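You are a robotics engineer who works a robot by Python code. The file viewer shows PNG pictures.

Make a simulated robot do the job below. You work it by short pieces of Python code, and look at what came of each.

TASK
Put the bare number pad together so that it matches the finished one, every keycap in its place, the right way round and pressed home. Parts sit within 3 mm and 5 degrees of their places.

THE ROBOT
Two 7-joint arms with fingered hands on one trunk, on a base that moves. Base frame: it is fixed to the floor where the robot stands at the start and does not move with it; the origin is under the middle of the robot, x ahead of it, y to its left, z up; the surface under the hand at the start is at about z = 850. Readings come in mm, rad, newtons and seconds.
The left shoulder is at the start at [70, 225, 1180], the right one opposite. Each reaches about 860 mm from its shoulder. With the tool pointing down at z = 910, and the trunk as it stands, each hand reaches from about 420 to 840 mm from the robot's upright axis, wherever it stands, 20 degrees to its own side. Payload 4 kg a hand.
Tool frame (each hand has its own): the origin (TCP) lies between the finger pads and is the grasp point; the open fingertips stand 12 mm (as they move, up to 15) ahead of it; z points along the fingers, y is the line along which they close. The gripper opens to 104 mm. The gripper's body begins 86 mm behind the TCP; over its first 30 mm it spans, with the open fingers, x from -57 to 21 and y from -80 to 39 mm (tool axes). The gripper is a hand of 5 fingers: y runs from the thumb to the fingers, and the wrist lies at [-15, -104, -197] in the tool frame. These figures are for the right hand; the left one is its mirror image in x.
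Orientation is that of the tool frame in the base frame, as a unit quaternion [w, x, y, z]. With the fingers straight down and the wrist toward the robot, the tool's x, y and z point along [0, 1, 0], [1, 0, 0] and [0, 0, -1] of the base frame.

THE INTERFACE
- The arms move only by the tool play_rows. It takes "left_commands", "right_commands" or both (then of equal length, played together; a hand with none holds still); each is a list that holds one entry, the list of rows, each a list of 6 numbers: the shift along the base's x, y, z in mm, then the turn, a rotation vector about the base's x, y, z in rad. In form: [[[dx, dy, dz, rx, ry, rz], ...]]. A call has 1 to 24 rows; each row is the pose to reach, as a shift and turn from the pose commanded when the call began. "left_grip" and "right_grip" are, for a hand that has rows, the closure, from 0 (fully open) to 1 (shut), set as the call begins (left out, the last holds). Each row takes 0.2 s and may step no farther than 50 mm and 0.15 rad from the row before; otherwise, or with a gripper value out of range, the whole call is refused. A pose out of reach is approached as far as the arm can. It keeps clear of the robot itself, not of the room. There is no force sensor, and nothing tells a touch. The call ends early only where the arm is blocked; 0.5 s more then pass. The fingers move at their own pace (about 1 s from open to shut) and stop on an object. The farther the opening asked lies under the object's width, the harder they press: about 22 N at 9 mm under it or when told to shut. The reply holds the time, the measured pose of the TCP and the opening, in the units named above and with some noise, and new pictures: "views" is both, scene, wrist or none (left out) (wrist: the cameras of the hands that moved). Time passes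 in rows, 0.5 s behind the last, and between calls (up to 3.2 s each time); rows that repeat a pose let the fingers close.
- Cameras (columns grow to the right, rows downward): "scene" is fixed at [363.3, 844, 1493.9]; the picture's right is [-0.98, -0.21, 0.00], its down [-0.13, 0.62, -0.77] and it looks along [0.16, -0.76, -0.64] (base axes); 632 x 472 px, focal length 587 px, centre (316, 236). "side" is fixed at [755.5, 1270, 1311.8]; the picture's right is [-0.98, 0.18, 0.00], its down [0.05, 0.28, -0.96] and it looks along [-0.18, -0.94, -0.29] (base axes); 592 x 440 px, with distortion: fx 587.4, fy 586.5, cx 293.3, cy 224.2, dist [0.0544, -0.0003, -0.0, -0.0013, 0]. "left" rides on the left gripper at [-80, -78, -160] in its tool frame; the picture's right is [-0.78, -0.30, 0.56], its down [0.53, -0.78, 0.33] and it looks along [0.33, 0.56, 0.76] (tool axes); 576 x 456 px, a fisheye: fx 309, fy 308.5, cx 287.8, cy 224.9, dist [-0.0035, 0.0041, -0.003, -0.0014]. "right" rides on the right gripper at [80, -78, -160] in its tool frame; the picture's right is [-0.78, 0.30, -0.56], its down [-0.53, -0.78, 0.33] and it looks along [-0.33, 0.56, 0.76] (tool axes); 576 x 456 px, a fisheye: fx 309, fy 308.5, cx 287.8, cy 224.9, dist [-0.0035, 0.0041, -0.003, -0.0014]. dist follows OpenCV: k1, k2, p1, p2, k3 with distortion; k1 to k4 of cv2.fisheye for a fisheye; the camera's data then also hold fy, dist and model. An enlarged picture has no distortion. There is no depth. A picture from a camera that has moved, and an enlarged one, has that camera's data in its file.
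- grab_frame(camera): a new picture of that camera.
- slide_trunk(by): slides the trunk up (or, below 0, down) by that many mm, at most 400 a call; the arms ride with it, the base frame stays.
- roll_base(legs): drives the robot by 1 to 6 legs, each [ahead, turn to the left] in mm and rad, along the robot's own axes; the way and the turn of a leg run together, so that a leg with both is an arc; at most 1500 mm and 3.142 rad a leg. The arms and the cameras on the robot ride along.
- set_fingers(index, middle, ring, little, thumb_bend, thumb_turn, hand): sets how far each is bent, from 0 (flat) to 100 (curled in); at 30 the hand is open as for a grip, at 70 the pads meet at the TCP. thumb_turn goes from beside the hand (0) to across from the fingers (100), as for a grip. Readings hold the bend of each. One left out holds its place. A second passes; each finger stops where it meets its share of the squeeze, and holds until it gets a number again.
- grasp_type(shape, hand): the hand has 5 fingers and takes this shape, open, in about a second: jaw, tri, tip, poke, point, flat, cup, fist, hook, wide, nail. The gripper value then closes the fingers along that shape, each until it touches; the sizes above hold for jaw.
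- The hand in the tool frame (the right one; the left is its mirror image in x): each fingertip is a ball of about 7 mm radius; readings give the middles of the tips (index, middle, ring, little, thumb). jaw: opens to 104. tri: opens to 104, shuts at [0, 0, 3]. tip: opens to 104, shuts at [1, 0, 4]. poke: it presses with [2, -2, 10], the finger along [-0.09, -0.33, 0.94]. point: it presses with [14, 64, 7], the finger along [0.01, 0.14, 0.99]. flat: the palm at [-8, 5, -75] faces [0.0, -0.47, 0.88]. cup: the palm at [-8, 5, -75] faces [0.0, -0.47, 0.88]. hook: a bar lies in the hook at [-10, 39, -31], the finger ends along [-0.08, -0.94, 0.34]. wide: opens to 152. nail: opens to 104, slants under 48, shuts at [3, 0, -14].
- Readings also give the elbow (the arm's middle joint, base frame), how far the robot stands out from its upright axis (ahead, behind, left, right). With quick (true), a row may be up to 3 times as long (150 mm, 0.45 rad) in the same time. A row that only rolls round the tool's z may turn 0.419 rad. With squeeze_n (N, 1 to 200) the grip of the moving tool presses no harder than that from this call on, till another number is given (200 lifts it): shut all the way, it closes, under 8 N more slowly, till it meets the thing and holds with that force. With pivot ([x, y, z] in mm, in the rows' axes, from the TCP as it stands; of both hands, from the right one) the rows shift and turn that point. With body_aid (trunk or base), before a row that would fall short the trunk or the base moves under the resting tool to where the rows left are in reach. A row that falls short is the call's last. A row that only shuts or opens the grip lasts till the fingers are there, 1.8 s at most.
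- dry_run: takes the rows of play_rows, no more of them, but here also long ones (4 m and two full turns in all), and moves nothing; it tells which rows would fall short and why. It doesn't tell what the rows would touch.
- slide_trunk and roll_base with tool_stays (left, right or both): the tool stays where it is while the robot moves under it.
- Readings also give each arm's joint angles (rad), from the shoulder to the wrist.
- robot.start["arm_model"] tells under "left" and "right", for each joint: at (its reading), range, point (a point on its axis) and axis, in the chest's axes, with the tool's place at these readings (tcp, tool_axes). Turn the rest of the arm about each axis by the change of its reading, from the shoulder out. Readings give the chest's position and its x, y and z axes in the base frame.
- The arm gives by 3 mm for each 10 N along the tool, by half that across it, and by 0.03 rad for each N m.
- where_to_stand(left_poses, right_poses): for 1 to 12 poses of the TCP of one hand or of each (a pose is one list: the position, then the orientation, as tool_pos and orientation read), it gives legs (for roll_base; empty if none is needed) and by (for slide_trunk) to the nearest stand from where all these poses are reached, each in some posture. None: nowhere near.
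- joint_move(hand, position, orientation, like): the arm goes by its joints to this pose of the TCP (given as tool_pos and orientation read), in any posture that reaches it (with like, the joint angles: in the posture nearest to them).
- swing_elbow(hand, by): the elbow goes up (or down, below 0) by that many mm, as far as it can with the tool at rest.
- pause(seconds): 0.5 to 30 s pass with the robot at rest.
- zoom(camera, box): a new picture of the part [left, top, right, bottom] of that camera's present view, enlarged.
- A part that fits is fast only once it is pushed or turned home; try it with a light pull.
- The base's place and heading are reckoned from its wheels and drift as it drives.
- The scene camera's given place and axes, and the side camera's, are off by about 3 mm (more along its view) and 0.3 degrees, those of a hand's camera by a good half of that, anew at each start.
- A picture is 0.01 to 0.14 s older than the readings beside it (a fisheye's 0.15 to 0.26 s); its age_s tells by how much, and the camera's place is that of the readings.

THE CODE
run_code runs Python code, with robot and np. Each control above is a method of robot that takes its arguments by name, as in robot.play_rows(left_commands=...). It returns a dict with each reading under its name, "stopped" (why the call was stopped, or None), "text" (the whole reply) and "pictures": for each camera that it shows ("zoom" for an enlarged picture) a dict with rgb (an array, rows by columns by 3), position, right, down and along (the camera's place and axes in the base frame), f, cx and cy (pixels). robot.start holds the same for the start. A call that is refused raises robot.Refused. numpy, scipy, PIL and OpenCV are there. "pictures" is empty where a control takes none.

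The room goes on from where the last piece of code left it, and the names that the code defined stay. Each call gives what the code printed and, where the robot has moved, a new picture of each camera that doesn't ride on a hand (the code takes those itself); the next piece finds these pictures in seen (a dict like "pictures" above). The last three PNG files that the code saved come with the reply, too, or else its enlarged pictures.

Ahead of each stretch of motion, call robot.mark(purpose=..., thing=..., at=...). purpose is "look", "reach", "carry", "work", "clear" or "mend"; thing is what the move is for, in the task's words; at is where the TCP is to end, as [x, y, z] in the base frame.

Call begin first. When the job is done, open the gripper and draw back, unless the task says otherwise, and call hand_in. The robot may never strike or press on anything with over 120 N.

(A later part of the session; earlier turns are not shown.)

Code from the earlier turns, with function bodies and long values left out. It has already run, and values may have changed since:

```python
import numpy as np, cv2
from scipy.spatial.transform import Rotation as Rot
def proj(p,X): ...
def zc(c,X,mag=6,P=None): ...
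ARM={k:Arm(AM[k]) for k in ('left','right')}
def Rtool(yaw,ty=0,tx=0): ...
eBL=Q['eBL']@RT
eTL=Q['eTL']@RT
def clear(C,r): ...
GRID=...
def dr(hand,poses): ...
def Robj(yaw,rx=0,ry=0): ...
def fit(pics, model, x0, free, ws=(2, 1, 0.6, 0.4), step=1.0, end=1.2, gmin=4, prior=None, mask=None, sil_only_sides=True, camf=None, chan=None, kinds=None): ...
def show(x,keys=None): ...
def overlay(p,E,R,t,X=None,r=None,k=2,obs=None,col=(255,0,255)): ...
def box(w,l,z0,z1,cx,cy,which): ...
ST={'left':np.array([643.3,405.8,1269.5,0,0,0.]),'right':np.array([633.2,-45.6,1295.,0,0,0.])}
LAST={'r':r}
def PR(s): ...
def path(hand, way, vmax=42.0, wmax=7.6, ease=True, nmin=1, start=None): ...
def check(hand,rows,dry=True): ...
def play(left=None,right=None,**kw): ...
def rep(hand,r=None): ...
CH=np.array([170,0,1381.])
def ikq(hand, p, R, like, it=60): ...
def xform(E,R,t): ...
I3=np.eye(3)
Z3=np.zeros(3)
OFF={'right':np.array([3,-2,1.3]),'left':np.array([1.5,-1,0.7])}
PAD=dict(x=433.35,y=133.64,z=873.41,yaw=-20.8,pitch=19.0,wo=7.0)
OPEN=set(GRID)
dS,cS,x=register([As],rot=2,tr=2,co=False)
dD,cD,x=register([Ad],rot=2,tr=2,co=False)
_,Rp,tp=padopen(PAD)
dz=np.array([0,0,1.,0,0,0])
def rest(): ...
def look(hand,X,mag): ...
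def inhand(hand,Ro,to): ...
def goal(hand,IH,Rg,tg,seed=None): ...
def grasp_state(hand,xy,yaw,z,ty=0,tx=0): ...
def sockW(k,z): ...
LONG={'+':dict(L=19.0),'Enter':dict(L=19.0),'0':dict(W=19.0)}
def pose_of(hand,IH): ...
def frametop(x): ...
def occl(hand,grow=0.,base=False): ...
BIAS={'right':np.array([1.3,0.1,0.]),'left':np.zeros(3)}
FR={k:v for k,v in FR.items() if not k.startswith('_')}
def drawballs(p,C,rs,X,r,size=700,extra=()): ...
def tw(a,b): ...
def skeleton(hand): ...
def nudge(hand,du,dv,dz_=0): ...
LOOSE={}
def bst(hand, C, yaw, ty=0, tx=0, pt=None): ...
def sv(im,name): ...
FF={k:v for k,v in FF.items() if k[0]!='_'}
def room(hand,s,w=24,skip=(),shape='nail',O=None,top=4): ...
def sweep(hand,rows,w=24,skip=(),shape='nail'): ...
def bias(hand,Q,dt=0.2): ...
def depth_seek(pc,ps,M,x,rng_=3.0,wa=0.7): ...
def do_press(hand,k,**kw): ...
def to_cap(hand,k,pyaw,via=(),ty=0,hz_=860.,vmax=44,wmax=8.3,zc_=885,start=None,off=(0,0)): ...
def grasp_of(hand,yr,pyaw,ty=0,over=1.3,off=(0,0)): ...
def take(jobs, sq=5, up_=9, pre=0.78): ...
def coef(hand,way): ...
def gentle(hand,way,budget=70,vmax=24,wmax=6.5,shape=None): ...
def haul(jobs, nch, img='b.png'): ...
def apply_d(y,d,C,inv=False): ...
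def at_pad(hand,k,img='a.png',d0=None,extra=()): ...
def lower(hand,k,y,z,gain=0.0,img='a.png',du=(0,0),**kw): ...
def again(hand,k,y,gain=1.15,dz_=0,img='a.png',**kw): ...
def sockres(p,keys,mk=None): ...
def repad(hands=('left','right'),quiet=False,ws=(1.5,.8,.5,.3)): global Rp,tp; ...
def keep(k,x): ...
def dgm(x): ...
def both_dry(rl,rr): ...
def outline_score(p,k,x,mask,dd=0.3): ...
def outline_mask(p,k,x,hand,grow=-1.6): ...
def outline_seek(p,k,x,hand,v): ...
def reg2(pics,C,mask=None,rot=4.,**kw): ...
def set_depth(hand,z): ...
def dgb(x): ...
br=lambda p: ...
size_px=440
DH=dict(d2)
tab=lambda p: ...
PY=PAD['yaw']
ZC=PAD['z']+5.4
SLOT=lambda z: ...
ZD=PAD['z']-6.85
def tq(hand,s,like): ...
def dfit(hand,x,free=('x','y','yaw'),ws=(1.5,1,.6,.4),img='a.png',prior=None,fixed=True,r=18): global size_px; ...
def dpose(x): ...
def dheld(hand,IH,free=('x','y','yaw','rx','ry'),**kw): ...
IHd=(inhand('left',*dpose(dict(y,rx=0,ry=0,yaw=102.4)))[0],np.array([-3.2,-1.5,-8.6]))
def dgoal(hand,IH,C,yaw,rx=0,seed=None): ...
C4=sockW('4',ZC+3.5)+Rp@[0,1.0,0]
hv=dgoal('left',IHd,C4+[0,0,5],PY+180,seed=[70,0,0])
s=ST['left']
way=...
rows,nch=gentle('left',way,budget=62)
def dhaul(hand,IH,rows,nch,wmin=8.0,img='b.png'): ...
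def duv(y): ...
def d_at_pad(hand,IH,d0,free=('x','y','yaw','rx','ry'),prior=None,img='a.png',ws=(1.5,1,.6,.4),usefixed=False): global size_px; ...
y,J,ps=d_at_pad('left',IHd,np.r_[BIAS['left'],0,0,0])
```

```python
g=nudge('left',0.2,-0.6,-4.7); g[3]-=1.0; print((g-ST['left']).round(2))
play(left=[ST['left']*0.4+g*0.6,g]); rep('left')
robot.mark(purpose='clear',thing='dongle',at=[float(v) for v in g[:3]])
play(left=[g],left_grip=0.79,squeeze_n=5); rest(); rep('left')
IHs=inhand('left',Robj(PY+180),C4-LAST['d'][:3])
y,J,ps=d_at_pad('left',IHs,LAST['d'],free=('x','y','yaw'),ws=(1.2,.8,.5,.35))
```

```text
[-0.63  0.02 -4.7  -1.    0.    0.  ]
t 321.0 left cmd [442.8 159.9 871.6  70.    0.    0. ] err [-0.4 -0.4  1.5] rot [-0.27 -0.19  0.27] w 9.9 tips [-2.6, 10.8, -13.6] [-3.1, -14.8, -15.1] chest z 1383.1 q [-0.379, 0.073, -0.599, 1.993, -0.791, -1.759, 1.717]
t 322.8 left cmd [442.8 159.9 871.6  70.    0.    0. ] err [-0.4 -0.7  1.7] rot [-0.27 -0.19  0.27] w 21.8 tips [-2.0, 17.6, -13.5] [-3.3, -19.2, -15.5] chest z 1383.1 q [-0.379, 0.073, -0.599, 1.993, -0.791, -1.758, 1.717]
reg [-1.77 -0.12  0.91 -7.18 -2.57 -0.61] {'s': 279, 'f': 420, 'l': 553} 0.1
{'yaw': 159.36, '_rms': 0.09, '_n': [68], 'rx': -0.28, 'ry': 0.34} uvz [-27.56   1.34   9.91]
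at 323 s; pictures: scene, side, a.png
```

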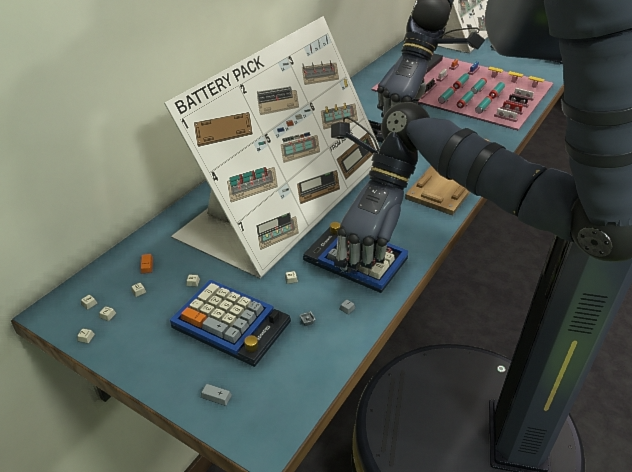

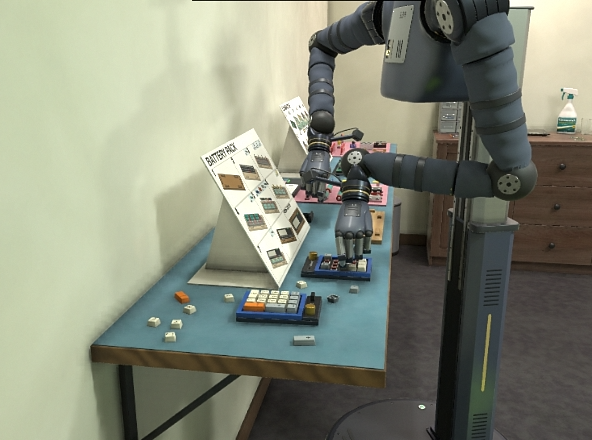

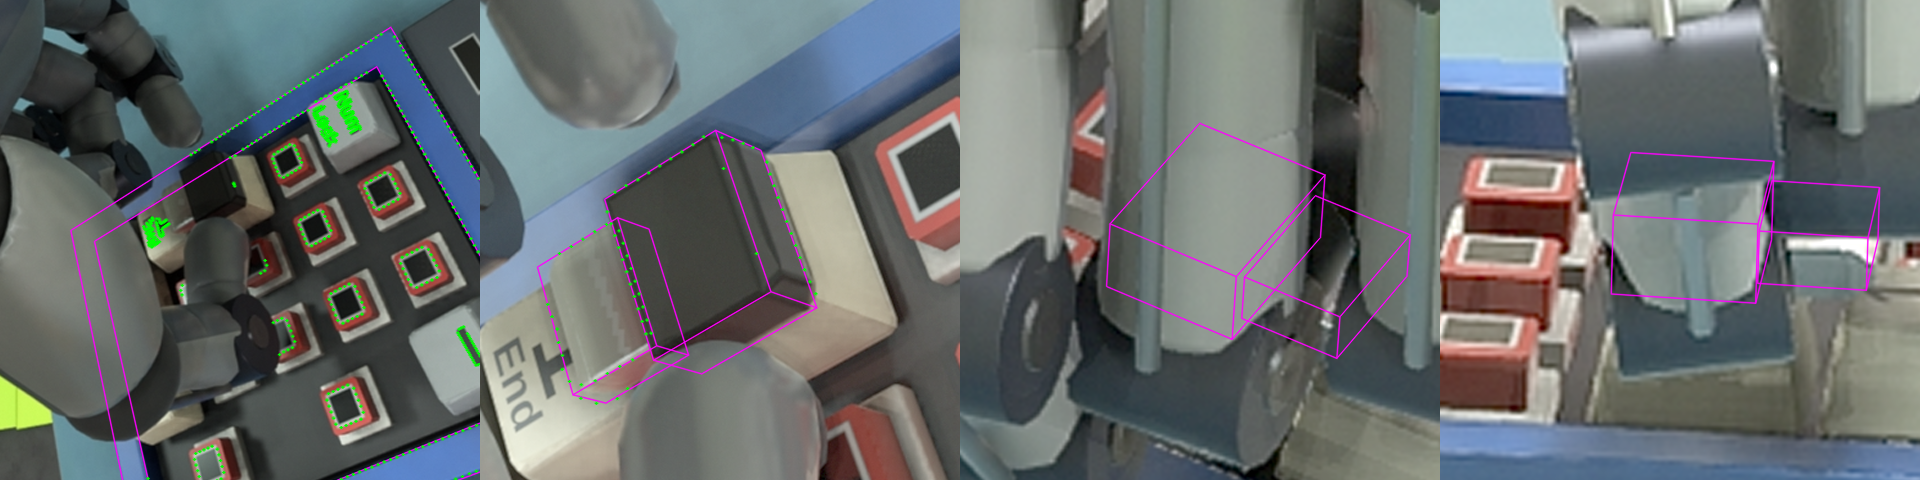

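```python
DP=dict(y,z=ZC+3.5); v_=np.array([y['x'],y['y'],y['z']])-ps[0]['position']; DP['x'],DP['y'],_=ps[0]['position']+v_*(DP['z']-ps[0]['position'][2])/v_[2]; DP.update(rx=0,ry=0); print(duv(DP))
print({k:(round(v['x'],1),round(v['y'],1),round(v['yaw'],1)) for k,v in LOOSE.items() if k in OPEN}); print(GRID, LONG)
```

```text
[-28.06   0.83   8.9 ]
{'*': (np.float64(495.1), np.float64(276.6), np.float64(36.0)), '/': (np.float64(442.5), np.float64(238.4), np.float64(-116.7)), '+': (np.float64(583.0), np.float64(427.1), np.float64(171.8)), '6': (np.float64(763.7), np.float64(269.1), np.float64(-41.8)), '8': (np.float64(688.9), np.float64(233.6), np.float64(7.1)), '2': (np.float64(787.1), np.float64(325.1), np.float64(78.9)), '3': (np.float64(825.5), np.float64(309.4), np.float64(-116.6)), '7': (np.float64(796.8), np.float64(370.8), np.float64(-1.5)), '9': (np.float64(539.5), np.float64(193.9), np.float64(24.8)), 'Enter': (np.float64(776.6), np.float64(211.5), np.float64(112.0))}
{'Num': (0, 4), '/': (1, 4), '*': (2, 4), '-': (3, 4), '7': (0, 3), '8': (1, 3), '9': (2, 3), '+': (3, 2.5), '4': (0, 2), '5': (1, 2), '6': (2, 2), '1': (0, 1), '2': (1, 1), '3': (2, 1), 'Enter': (3, 0.5), '0': (0.5, 0), '.': (2, 0)} {'+': {'L': 19.0}, 'Enter': {'L': 19.0}, '0': {'W': 19.0}}
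at 323 s; pictures: none, as the robot has not moved
```

```python
W3=lambda a,b,z:np.r_[tw(a,b),z]
X5=W3(700,71,856); R5a=look('right',W3(660,40,900),1.6); R5b=look('right',X5,6); R5c=look('right',W3(690,60,870),3.0)
def draw_lines(p,L,k=1.0,col=(255,0,255)):
    o=cv2.resize(p['rgb'],None,fx=k,fy=k,interpolation=cv2.INTER_CUBIC)
    for a,b in L:
        q=(proj(p,np.linspace(a,b,12))+0.5)*k-0.5; cv2.polylines(o,[(q*16).astype(np.int32)],False,col,1,cv2.LINE_AA,4)
    return o
L5=[(W3(730,-200,851),W3(730,300,851)),(W3(675,-11,854),W3(675,300,854)),(W3(475,-11,854),W3(675,-11,854)),(W3(666,74,854),W3(600,74,1040)),(W3(eBL[0],-13,850),W3(eTL[0],-13,1116))]
print(R5a['rgb'].shape,R5a['position'],tab(R5a['position']),eBL,eTL)
k=640/R5a['rgb'].shape[0]
sv(np.hstack([draw_lines(br(R5a),L5,k),draw_lines(br(R5c),L5,640/R5c['rgb'].shape[0]),draw_lines(br(R5b),L5,640/R5b['rgb'].shape[0])]),'a.png')
```

```text
(576, 576, 3) [ 304.09399316 -245.13621814 1073.30996971] [ 372.4 -117.9] [471.51673345 404.68689143 856.85251365] [ 622.36891169  400.12173475 1114.21951779]
at 323 s; pictures: a.png
```

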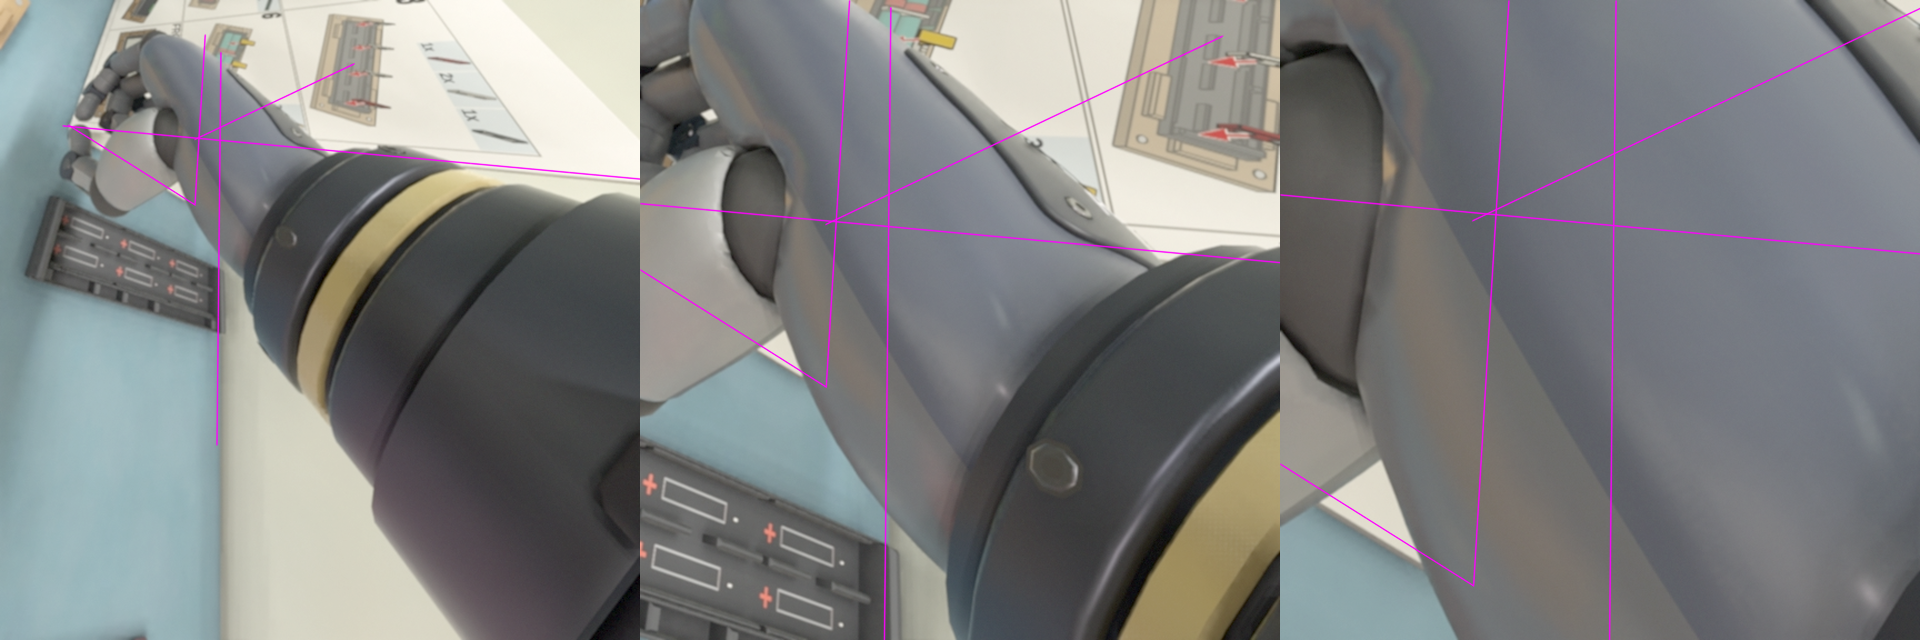

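```python
s=ST['left']+10*dz
rl=np.vstack([[ST['left']+4*dz,s+4*dz],to_cap('left','6',-41.8,via=[[490,250,905,40],[620,300,905,-15]],start=s+4*dz,zc_=896)])
print(check('left',rl),sweep('left',rl[2:],w=26)); print(room('left',grasp_state('left',[LOOSE['6']['x'],LOOSE['6']['y']],-41.8,843.2),24,skip=('6',)))
TY0=40.
Cd=np.array([DP['x'],DP['y'],ZC+4.2])
gR=bst('right',Cd-BIAS['right'],PY+90,TY0); hR=gR+np.r_[0,0,16,0,0,0]
rr=path('right',[np.r_[tw(385,90),912,PY+90,12,0],np.r_[tw(345,240),908,PY+90,33,0],hR+np.r_[-2,-8,6,0,-1,0],hR])
m=max(len(rl),len(rr)+4); rr=np.vstack([[ST['right']]]*4+[rr]); print(check('right',rr),sweep('right',rr,w=28,shape='tip')); print(both_dry(rl,rr)); print(len(rl),len(rr))
print(room('right',gR,w=22,shape='tip',skip=('seated 4',),top=5))
print(robot.start['arm_model']['right'] if len(str(robot.start['arm_model']['right']))<1500 else str(robot.start['arm_model']['right'])[:1500])
```

```text
rows 19 sign 61 wall 58 wrist 323..574 | every row is in reach [(9.2, 'seated 4', 0), (10.6, '6', 16), (13.0, 'pad keys', 0), (14.1, 'seated 1', 0)]
[(11.4, 'Enter'), (24.6, '3'), (26.4, '2'), (47.3, 'fin frame')]
rows 15 sign 21 wall 179 wrist 310..513 | every row is in reach [(17.3, 'seated 4', 14), (18.8, 'pad keys', 14), (19.9, 'seated 1', 14), (22.4, 'pad frame', 14)]
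every row is in reach
19 15
[(2.8, 'pad keys'), (6.4, 'pad frame'), (9.0, 'seated 1'), (11.0, 'seated Num'), (np.float64(16.6), 'sign')]
{'at': [1.57603, 0.34121, -1.22871, 1.48074, -2.17555, 1.60012, -2.11708], 'range': [[-1.15192, 2.96706], [-0.40143, 2.56563], [-2.56563, 2.56563], [0.03491, 2.51327], [-2.86234, 2.86234], [-2.00713, 2.00713], [-3.00197, 3.00197]], 'point': [[69.8, -155.2, 0.0], [69.8, -225.2, 0.0], [163.1, -258.4, 0.5], [387.0, -317.9, 8.4], [444.6, -241.4, 41.3], [528.3, -61.4, 112.2], [561.4, -61.4, 68.3]], 'axis': [[0.0, -1.0, -0.0002], [0.0054, 0.0002, -1.0], [0.9423, -0.3346, 0.005], [-0.1173, -0.3163, 0.9414], [0.3968, 0.854, 0.3364], [-0.6822, 0.5196, -0.5144], [0.6023, 0.0003, -0.7983]], 'slides': [False, False, False, False, False, False, False], 'tcp': [632.8, -46.3, -85.0], 'tool_axes': [[-0.0001, 1.0, 0.0003], [1.0, 0.0001, 0.0006], [0.0006, 0.0003, -1.0]]}
at 323 s; pictures: scene, side
```

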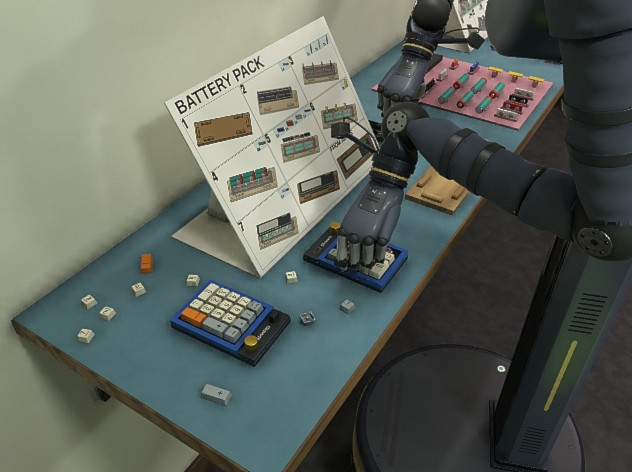

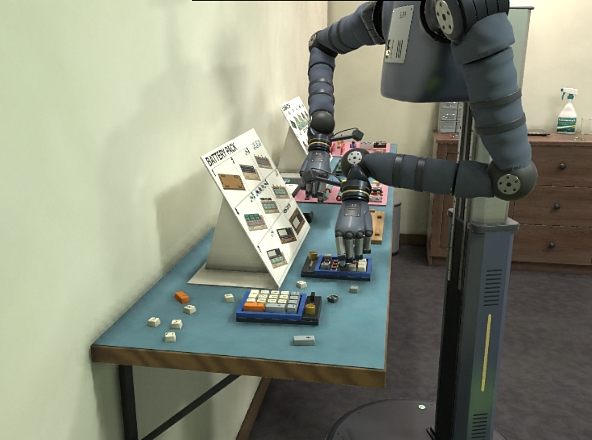

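```python
robot.mark(purpose='reach',thing='dongle',at=[float(v) for v in hR[:3]])
LAST['r']=robot.grasp_type(shape='tip',hand='right'); 
play(left=rl,right=rr,left_grip=0.75,right_grip=0.73,squeeze_n=200); rest(); rep('left'); rep('right')
repad()
IHs=inhand('right',Robj(DP['yaw']),np.array([DP['x'],DP['y'],DP['z']])-BIAS['right'])
y,J,ps=d_at_pad('right',IHs,np.r_[BIAS['right'],0,0,0],free=('x','y','yaw'),ws=(2,1.2,.8,.5,.35))
```

```text
t 328.5 left cmd [765.2 268.  860.  -41.8   0.    0. ] err [0.5 0.5 0.3] rot [0.06 0.15 0.21] w 25.5 tips [-1.9, 19.7, -13.2] [-3.5, -20.9, -15.0] chest z 1380.8 q [0.642, 0.639, -0.901, 1.054, 1.367, -0.7, -0.709]
t 328.5 right cmd [449.  157.2 899.9  69.8  40.    0. ] err [ 1.8 -2.2 -0.8] rot [-0.07  0.05  0.1 ] w 28.3 tips [0.2, 21.0, 4.3] [0.7, -21.5, 3.1] chest z 1380.8 q [1.368, -0.154, -2.567, 1.419, 1.007, 0.335, 1.251]
pad moved [ 0.02 -0.1  -0.05] {'s': 116, 'f': 627, 'l': 330} 0.054
reg [ 2.35 -3.78 -0.7  -7.04  6.38 -0.26] {'s': 253, 'f': 485, 'l': 614} 0.129
{'yaw': 161.18, '_rms': 0.18, '_n': [60], 'rx': 0.2, 'ry': 0.51} uvz [-27.97   1.29   8.7 ]
at 328 s; pictures: scene, side, a.png
```

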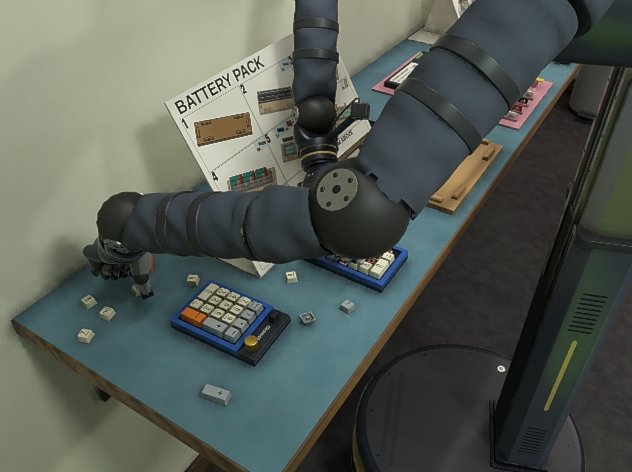

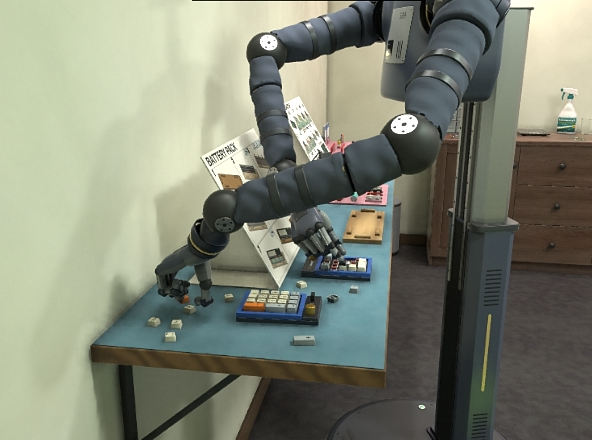

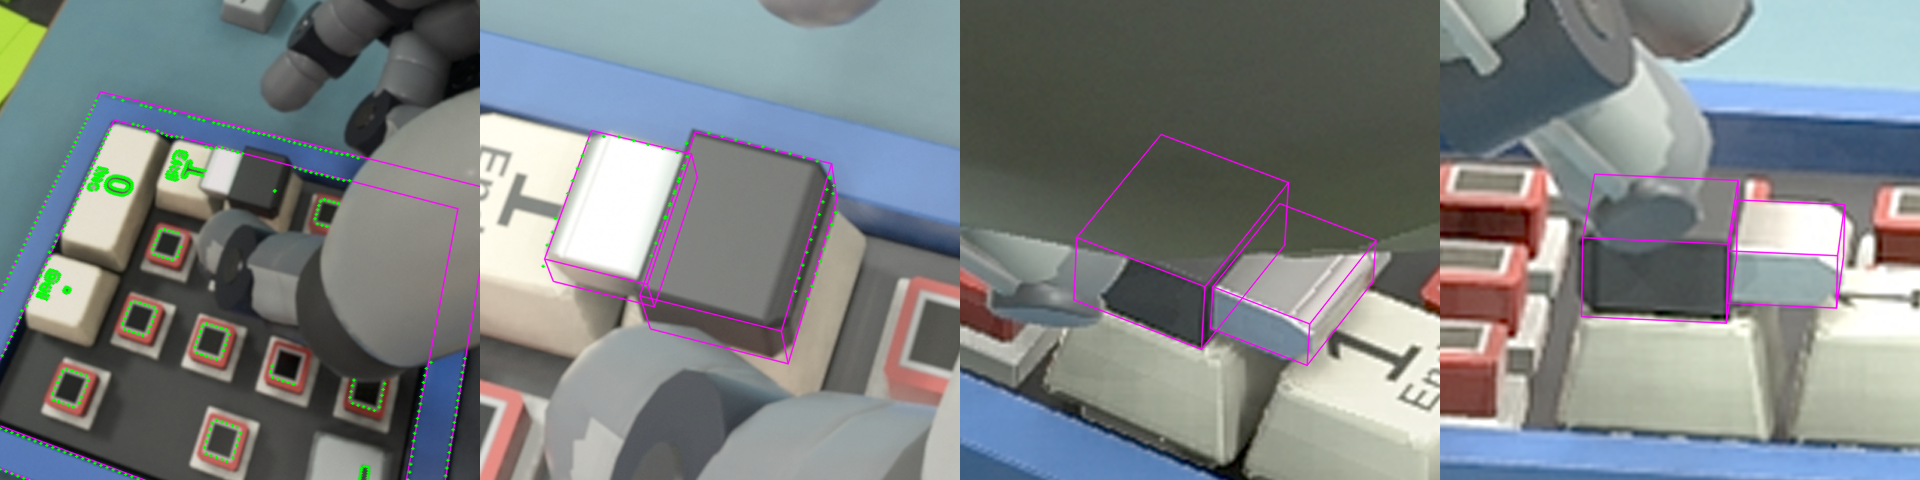

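```python
DP.update(x=y['x'],y=y['y'],yaw=160.2); dR=LAST['d'].copy()
RNG={h_:np.array(robot.start['arm_model'][h_]['range']) for h_ in ('left','right')}
def armpts(hand,q):
    pc,Rc,Ps,As=ARM[hand].fk(q,True); return Ps+CH
def arm_sign(hand,q):
    P=armpts(hand,q); C=np.linspace(P[3],P[5],10); return round(clear(C,np.full(10,45.))[0])
def selfmotion(hand,s,q,sgn,steps=60,h=0.05):
    out=[]; p,R=PR(s); prev=None
    for i in range(steps):
        pc,Rc,Ps,As=ARM[hand].fk(q,True); J=np.vstack([np.cross(As,pc-Ps).T/300,As.T]); nv=np.linalg.svd(J)[2][-1]
        if prev is None: nv=nv*np.sign(nv[2])*sgn
        elif nv@prev<0: nv=-nv
        prev=nv; q,e=ikq(hand,p,R,q+h*nv,it=12); out.append(q)
    return np.array(out)
q0=np.array(LAST['r']['right_joint angles']); print(LAST['r']['right_elbow'] if 'right_elbow' in LAST['r'] else [k for k in LAST['r'] if 'elbow' in k])
for q in selfmotion('right',ST['right'],q0,1,steps=70)[::5]: print(q.round(2),armpts('right',q)[3].round(),arm_sign('right',q))
```

```text
[555.7, -164.9, 1299.5]
[ 1.36 -0.15 -2.55  1.41  0.97  0.32  1.28] [ 554. -165. 1297.] 24
[ 1.33 -0.1  -2.49  1.41  0.78  0.28  1.41] [ 553. -179. 1286.] 24
[ 1.3  -0.07 -2.43  1.41  0.59  0.25  1.55] [ 552. -190. 1278.] 24
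[ 1.27 -0.04 -2.39  1.41  0.4   0.23  1.7 ] [ 550. -198. 1270.] 24
[ 1.25 -0.02 -2.35  1.41  0.21  0.22  1.85] [ 548. -206. 1263.] 24
[ 1.23  0.01 -2.31  1.41  0.02  0.21  2.01] [ 546. -212. 1257.] 24
[ 1.2   0.03 -2.27  1.41 -0.17  0.22  2.16] [ 543. -219. 1250.] 24
[ 1.18  0.05 -2.23  1.41 -0.36  0.23  2.32] [ 540. -225. 1243.] 24
[ 1.15  0.07 -2.18  1.41 -0.55  0.24  2.47] [ 536. -231. 1235.] 24
[ 1.11  0.09 -2.13  1.41 -0.74  0.27  2.61] [ 531. -239. 1225.] 24
[ 1.07  0.12 -2.06  1.41 -0.93  0.31  2.74] [ 524. -247. 1213.] 24
[ 1.    0.15 -1.96  1.41 -1.11  0.37  2.86] [ 513. -255. 1198.] 24
[ 0.93  0.17 -1.85  1.41 -1.28  0.45  2.94] [ 499. -263. 1179.] 24
[ 0.83  0.19 -1.72  1.41 -1.43  0.55  2.98] [ 480. -269. 1158.] 24
at 328 s; pictures: none, as the robot has not moved
```

```python
TY1=TY0-90
def roll_way(C0,C1,ty0,ty1,yaw0,yaw1,m=12,hi=14):
    out=[]
    for f in np.linspace(0,1,m+1)[1:]:
        g=np.clip((f-0.15)/0.75,0,1); g=g*g*(3-2*g); C=C0*(1-g)+C1*g; C[2]=C0[2]+(C1[2]-C0[2])*g+hi*min(1,f/0.15)*(1-g**3)
        out.append(bst('right',C,yaw0+(yaw1-yaw0)*f,ty0+(ty1-ty0)*f))
    return np.array(out)
Wy=roll_way(Cd+[0,0,3],SLOT(ZD+16+6),TY0,TY1,PY+90,PY+90)
q=q0.copy()
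for s in Wy:
    for f in range(4): q,e=ikq('right',*PR(s),q,it=10)
    print(s.round(0),q.round(2),armpts('right',q)[3].round())
print(dr('right',[PR(s) for s in Wy]))
```

```text
[450. 157. 895.  70.  32.   0.] [ 1.32 -0.08 -2.43  1.49  1.01  0.09  1.07] [ 554. -186. 1285.]
[450. 157. 901.  70.  25.   0.] [ 1.22  0.04 -2.21  1.59  0.87 -0.22  0.96] [ 546. -222. 1256.]
[452. 156. 901.  70.  18.   0.] [ 1.14  0.08 -2.1   1.65  0.69 -0.43  0.97] [ 536. -234. 1235.]
[459. 154. 902.  70.  10.   0.] [ 1.11  0.08 -2.06  1.7   0.54 -0.59  1.  ] [ 531. -235. 1226.]
[467. 151. 902.  70.   2.   0.] [ 1.1   0.07 -2.06  1.73  0.42 -0.73  1.02] [ 529. -231. 1222.]
[478. 147. 902.  70.  -5.   0.] [ 1.09  0.05 -2.07  1.75  0.32 -0.85  1.04] [ 528. -223. 1219.]
[488. 143. 900.  70. -12.   0.] [ 1.08  0.02 -2.09  1.75  0.23 -0.97  1.04] [ 526. -214. 1216.]
[498. 139. 897.  70. -20.   0.] [ 1.06 -0.02 -2.12  1.74  0.14 -1.07  1.04] [ 523. -203. 1212.]
[506. 136. 894.  70. -28.   0.] [ 1.04 -0.06 -2.17  1.71  0.06 -1.18  1.03] [ 518. -190. 1206.]
[511. 134. 891.  70. -35.   0.] [ 1.02 -0.11 -2.22  1.68 -0.01 -1.28  1.03] [ 511. -175. 1199.]
[512. 133. 890.  70. -42.   0.] [ 0.99 -0.16 -2.27  1.63 -0.07 -1.39  1.01] [ 502. -158. 1192.]
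[512. 134. 889.  70. -50.   0.] [ 0.95 -0.22 -2.33  1.57 -0.13 -1.49  0.99] [ 491. -140. 1183.]
['every row is in reach', 'right fingertips at the last pose, as now bent (base frame): [[522.0, 152.0, 887.0], [482.0, 141.0, 926.0], [484.0, 135.0, 944.0], [486.0, 133.0, 957.0], [506.0, 112.0, 887.0]]']
at 328 s; pictures: scene, side
```

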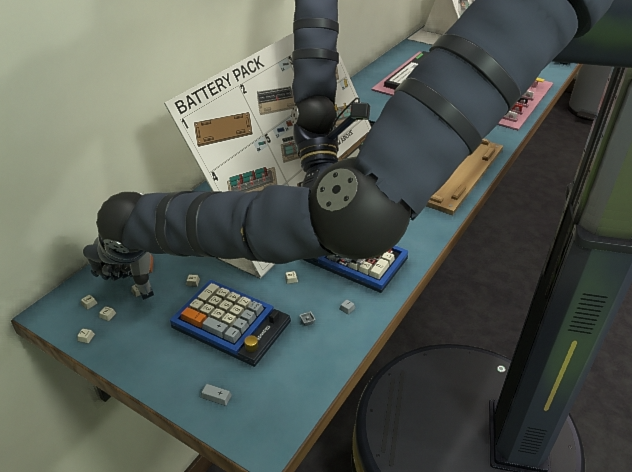

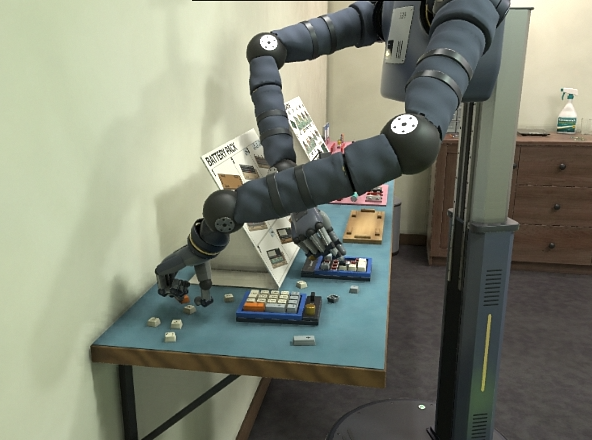

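```python
Cd=np.array([DP['x'],DP['y'],ZC+4.0])+Rp@[0,0.7,0]
gR=bst('right',Cd-dR[:3],DP['yaw']-90,TY0); print(gR.round(1),(gR-ST['right']).round(1))
robot.mark(purpose='reach',thing='dongle',at=[float(v) for v in gR[:3]])
s=ST['right']; play(right=[np.r_[gR[:2],s[2]-6,gR[3:]],gR+3.5*dz,gR],right_grip=0.76); rest(); rep('right')
IHs=inhand('right',Robj(DP['yaw']),np.array([DP['x'],DP['y'],DP['z']])-dR[:3])
y,J,ps=d_at_pad('right',IHs,dR,free=('x','y','yaw'),ws=(1.2,.8,.5,.35))
def balls(hand):
    SK=skeleton(hand); C=np.array([SK[0][0],SK[3 if LAST['r'][hand+'_shape']!='nail' else 5][0]]); return C+LAST['d'][:3]
B=balls('right'); print(((B-tp)@Rp).round(1)); X=np.array([DP['x'],DP['y'],DP['z']])
sv(np.hstack([drawballs(br(p),B,[7,7.4],X,30,size=600,extra=[dgm(DP)]) for p in ps]),'b.png')
```

```text
[449.  160.4 883.9  70.2  40.    0. ] [ -0.1   3.2 -16.    0.4   0.    0. ]
t 329.9 right cmd [449.  160.4 883.9  70.2  40.    0. ] err [-0.8 -1.7  0.2] rot [-0.07  0.05 -0.28] w 23.9 tips [0.5, 19.8, 3.7] [-0.2, -19.8, 3.3] chest z 1381.1 q [1.304, -0.147, -2.543, 1.353, 0.878, 0.323, 1.337]
reg [ 1.34 -2.25 -0.89 -8.57  6.67 -6.34] {'s': 264, 'f': 424, 'l': 583} 0.121
{'yaw': 161.46, '_rms': 0.11, '_n': [88], 'rx': 0.19, 'ry': 0.59} uvz [-30.62   0.36   8.71]
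[[-52.5   0.3   9. ]
 [-11.9   0.4   9.7]]
at 330 s; pictures: scene, side, a.png, b.png
```

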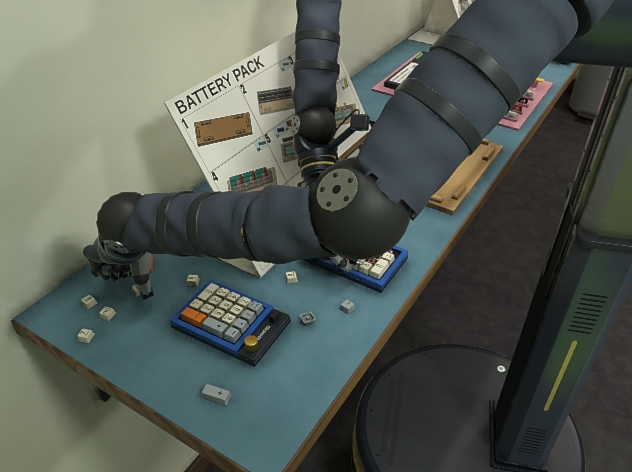

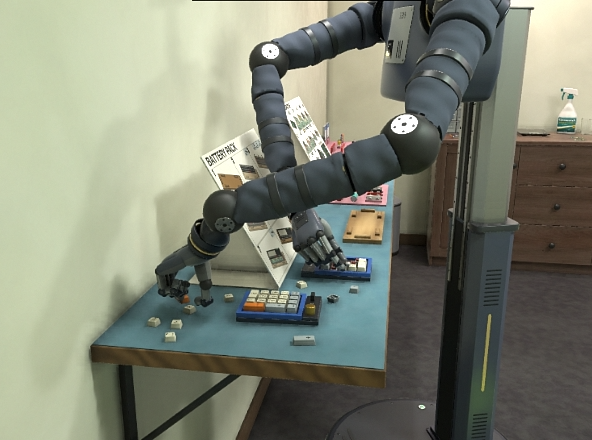

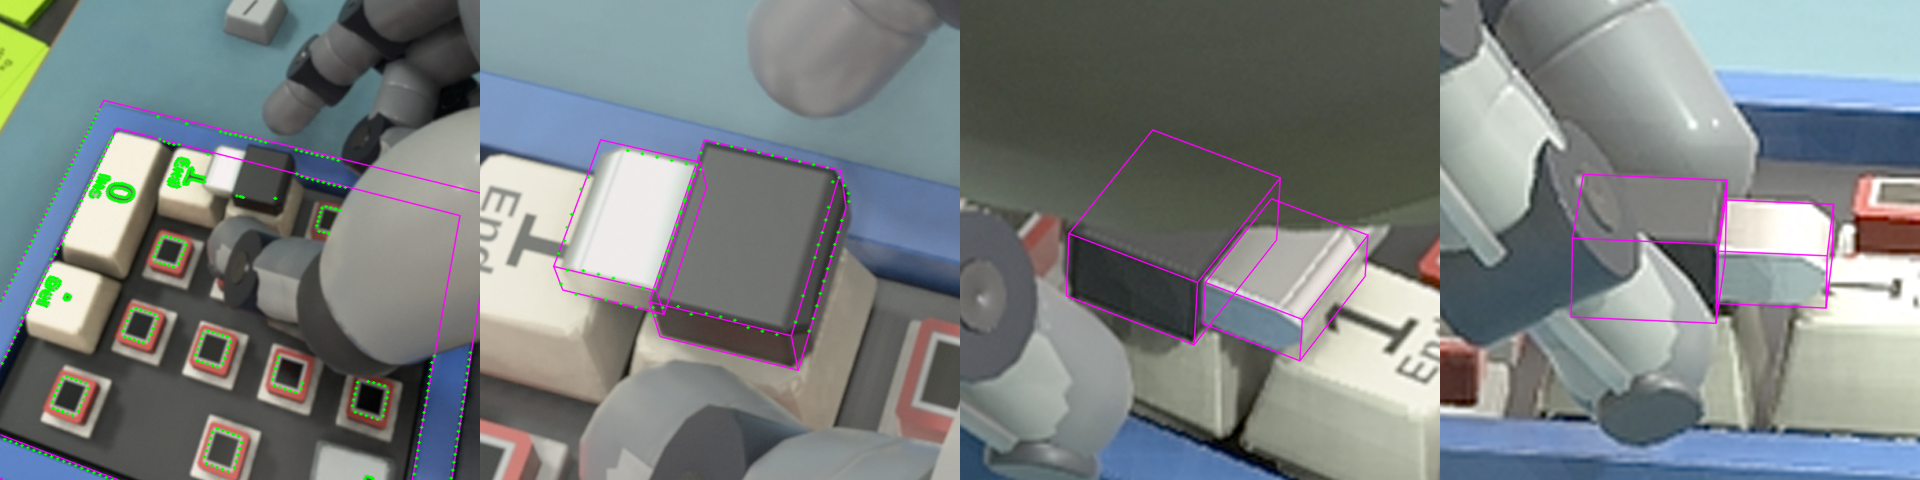

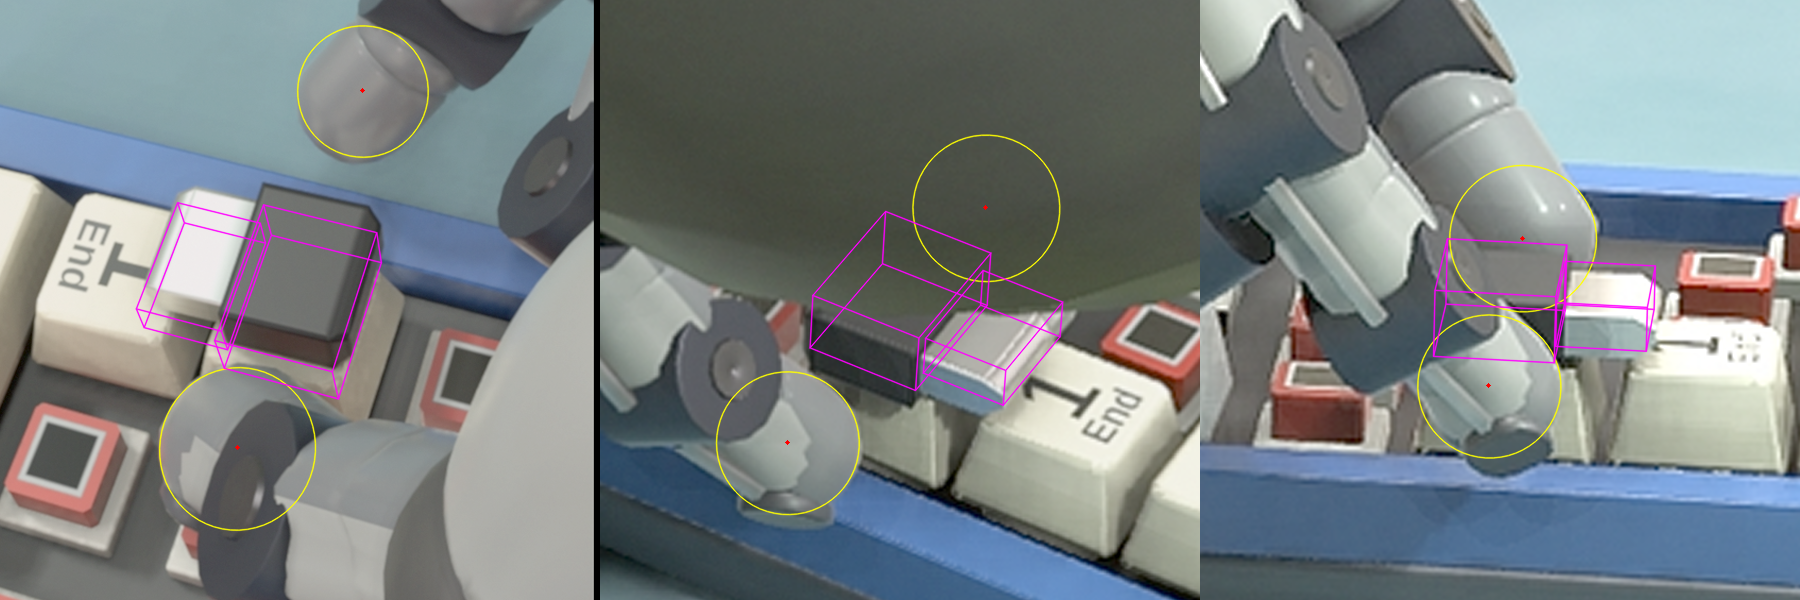

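```python
DP.update(x=y['x'],y=y['y'],yaw=y['yaw'])
play(right=[gR],right_grip=1.0,squeeze_n=5); rest(); rep('right')
y,J,ps=d_at_pad('right',J,LAST['d'],free=('x','y','yaw','rx','ry'),ws=(1.5,1,.6,.4),prior={'rx':(0,4),'ry':(0,4)},usefixed=True); print(J[1].round(2))
B=balls('right'); print(((B-tp)@Rp).round(1)); X=np.array([y['x'],y['y'],y['z']])
sv(np.hstack([drawballs(br(p),B,[7,7.4],X,26,size=600,extra=[dgm(y)]) for p in ps]),'b.png')
```

```text
t 331.7 right cmd [449.  160.4 883.9  70.2  40.    0. ] err [-0.7 -1.7  0.4] rot [-0.07  0.05 -0.28] w 9.4 tips [1.1, 10.2, 4.2] [-0.4, -15.8, 3.4] chest z 1381.1 q [1.304, -0.147, -2.543, 1.353, 0.88, 0.323, 1.337]
reg [ 1.45 -2.35 -0.79 -8.95  7.18 -6.31] {'s': 262, 'f': 415, 'l': 560} 0.116
{'yaw': 164.9, '_rms': 0.2, '_n': [59, 36, 16], 'rx': -2.07, 'ry': 1.84} uvz [-29.32   0.44   8.83]
[ 0.44 -2.27  4.01]
[[-42.8  -0.3   9.1]
 [-15.8   0.6   9.6]]
at 332 s; pictures: scene, side, a.png, b.png
```

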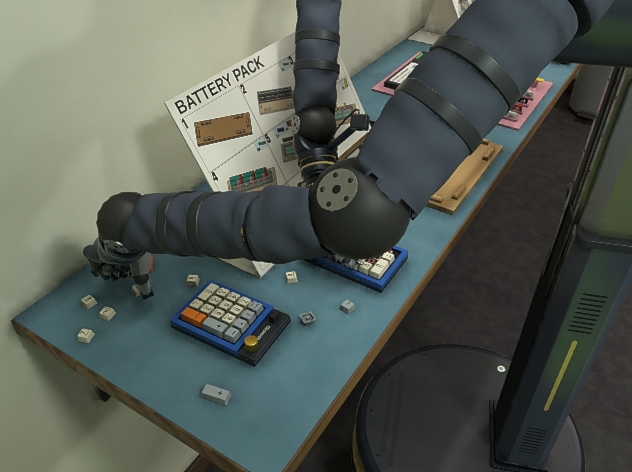

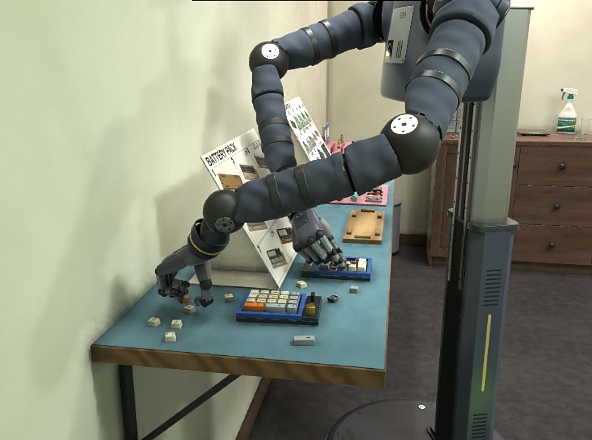

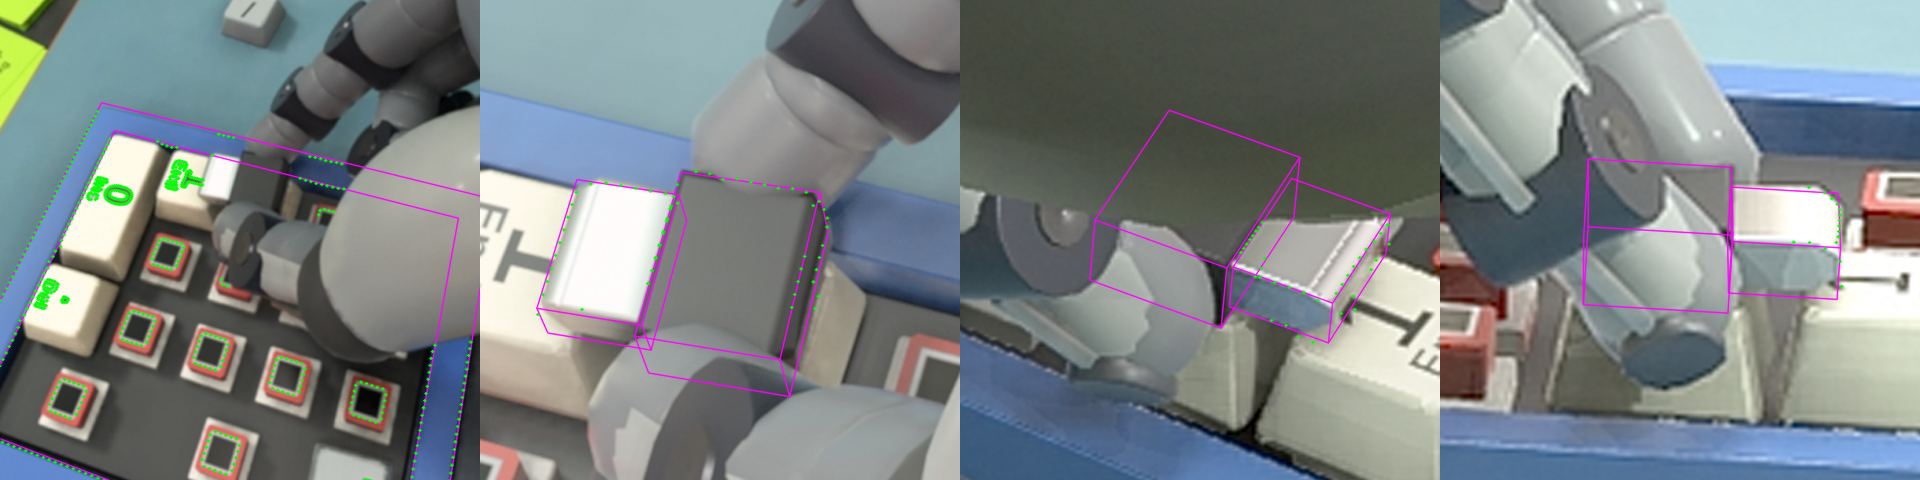

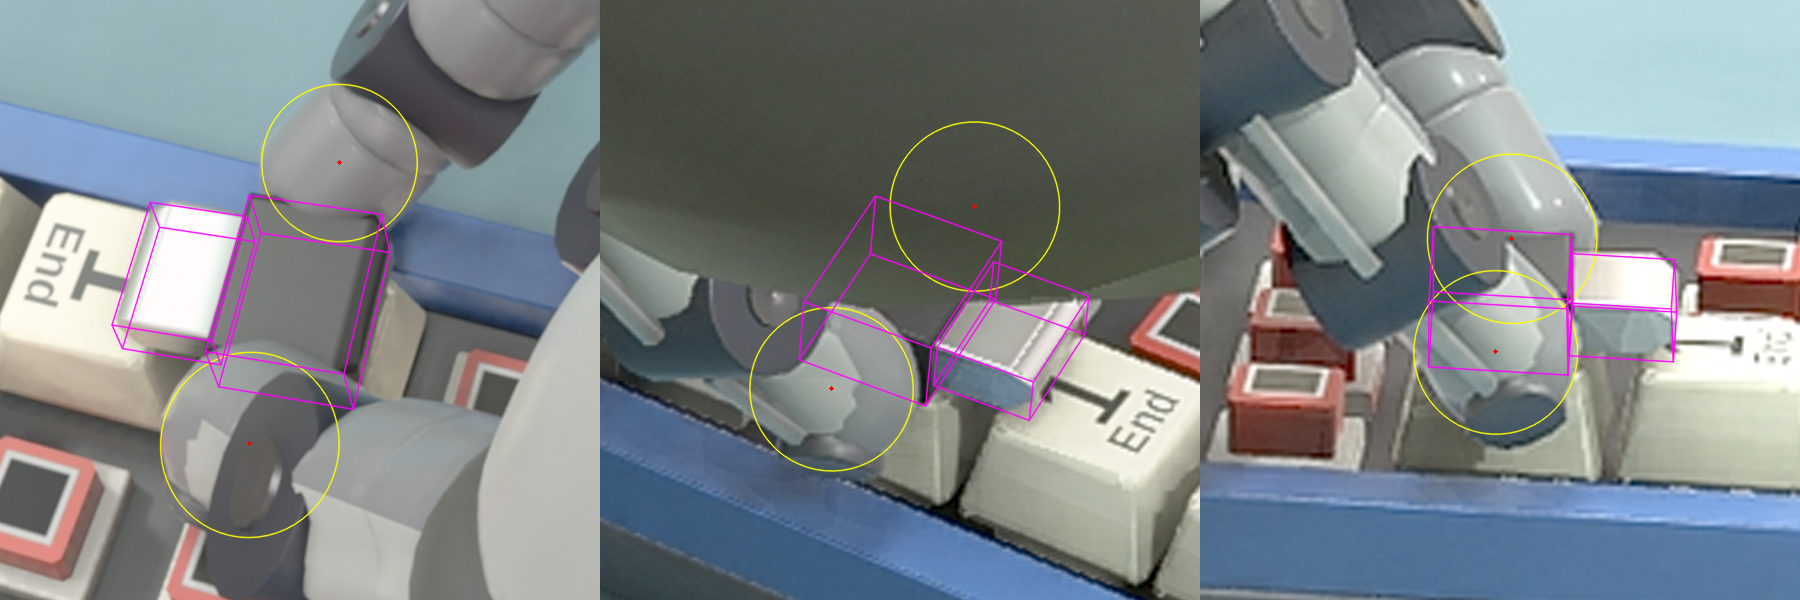

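```python
RX90=Rot.from_euler('x',90,degrees=True).as_matrix()
IHd=(inhand('right',*dpose(dict(y,**apply_d(dict(y,rx=-0.7,ry=1.0,yaw=164.3),LAST['d'],LAST['X'],inv=True))))[0],J[1].copy()); IHv=(IHd[0]@RX90,IHd[1])
def dgv(x):
    E,R,t=dgm(x); return E,R@RX90.T,t
def slotm(x):
    E=box(x['sw'],x['sl'],-1,0,0,0,'t'); return E,Robj(x['yaw']),np.array([x['x'],x['y'],x['z']])
S0=SLOT(ZD); SL=dict(x=S0[0],y=S0[1],z=ZD,yaw=PAD['yaw'],sw=13,sl=5.5)
Fd=np.array([FF['x'],FF['y'],0])+Robj(FF['yaw'])@[-27.1,71.5,ZD+6]
FD=dict(DH,x=Fd[0],y=Fd[1],z=Fd[2],yaw=FF['yaw'],rx=0,ry=0)
ims=[drawballs(br(cD(zc('side',S0,6))),[],[],S0,20,size=480,extra=[slotm(SL)]),drawballs(br(look('right',S0,6)),[],[],S0,25,size=480)]
ims+=[drawballs(br(p),[],[],Fd,20,size=480,extra=[dgv(FD)]) for p in (cS(zc('scene',Fd,6)),cD(zc('side',Fd,6)))]
sv(np.hstack(ims),'a.png')
hv=goal('right',IHv,Robj(PAD['yaw']+180),SLOT(ZD+16+4)-BIAS['right'],seed=[70,-50,0]); print(hv.round(1))
```

```text
[509.7 133.1 888.3  65.  -48.8  -6.8]
at 332 s; pictures: a.png
```

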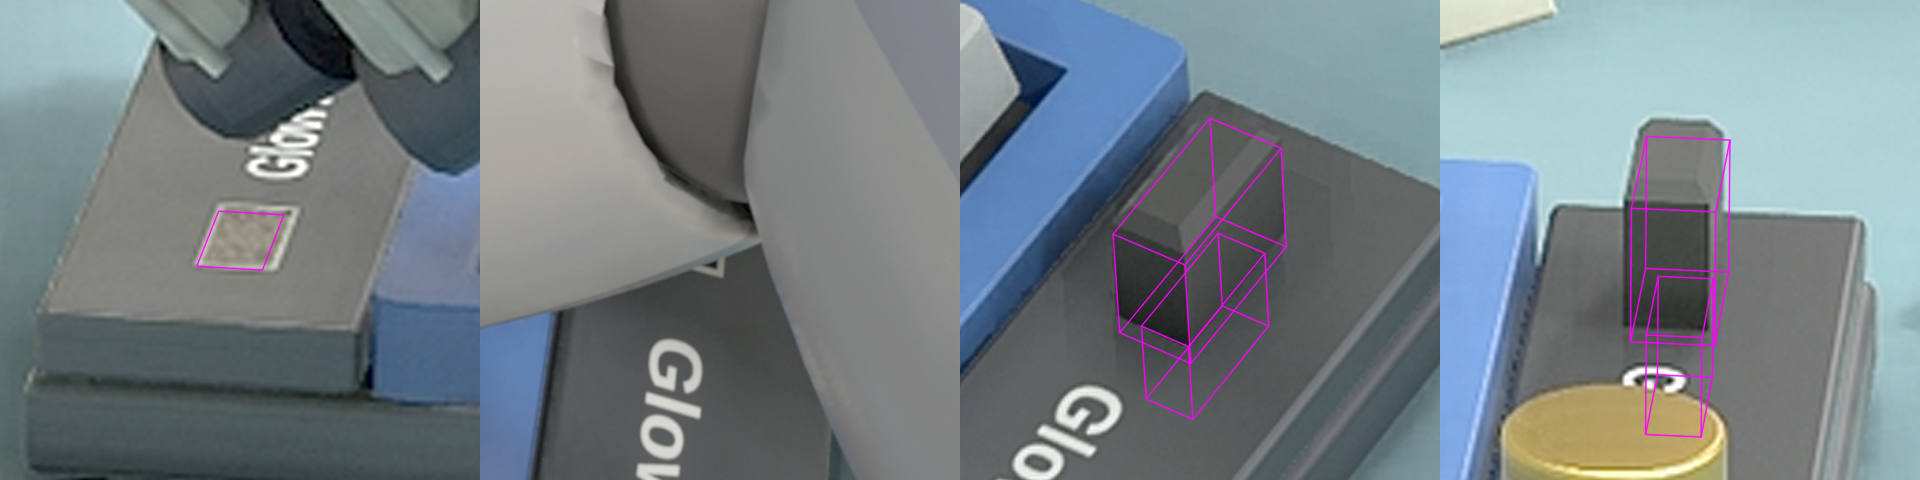

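```python
SV=71.2; SLOT=lambda z:np.r_[(tp+Rp@[-27.1,SV,0])[:2],z]
hv=goal('right',IHv,Robj(PAD['yaw']+180),SLOT(ZD+16+4.5)-BIAS['right'],seed=[70,-50,0]); s=ST['right'].copy()
cen=lambda s:PR(s)[0]-OFF['right']+PR(s)[1]@IHv[1]
C0,C1=cen(s),cen(hv)
def wp(fv,z,fr):
    a=s[3:]+(hv[3:]-s[3:])*fr; C=C0+(C1-C0)*fv; C[2]=z; return np.r_[C-Rtool(*a)@IHv[1]+OFF['right'],a]
way=[wp(0,C0[2]+5,0.02),wp(.25,897,.33),wp(.7,901,.74),wp(.97,896,.98),hv]
rows,nch=gentle('right',way,budget=55); print(check('right',rows),sweep('right',rows,w=12,shape='tip',skip=('seated 4',)))
tipz=[(PR(r_)[0]-OFF['right']+PR(r_)[1]@(IHd[1]+IHd[0]@[0,16,0])) for r_ in rows]; print(np.array([np.r_[(Rp.T@(t-tp))[1],t[2]] for t in tipz[::4]]).round(0).tolist())
```

```text
gentle: rows 105 in 5 calls; bias [ 19. -18.  53.]
rows 105 sign 15 wall 180 wrist 433..524 | every row is in reach [(3.1, 'pad keys', 0), (4.5, 'seated 1', 0), (6.7, 'pad frame', 0), (12.1, 'seated Num', 0)]
[[-18.0, 884.0], [-17.0, 888.0], [-16.0, 889.0], [-15.0, 890.0], [-13.0, 890.0], [-12.0, 890.0], [-10.0, 890.0], [-8.0, 890.0], [-5.0, 890.0], [-3.0, 889.0], [0.0, 889.0], [2.0, 889.0], [6.0, 889.0], [9.0, 888.0], [13.0, 888.0], [18.0, 888.0], [21.0, 888.0], [26.0, 887.0], [31.0, 887.0], [36.0, 887.0], [41.0, 886.0], [45.0, 886.0], [50.0, 885.0], [55.0, 884.0], [61.0, 883.0], [66.0, 881.0], [70.0, 872.0]]
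at 332 s; pictures: scene, side
```

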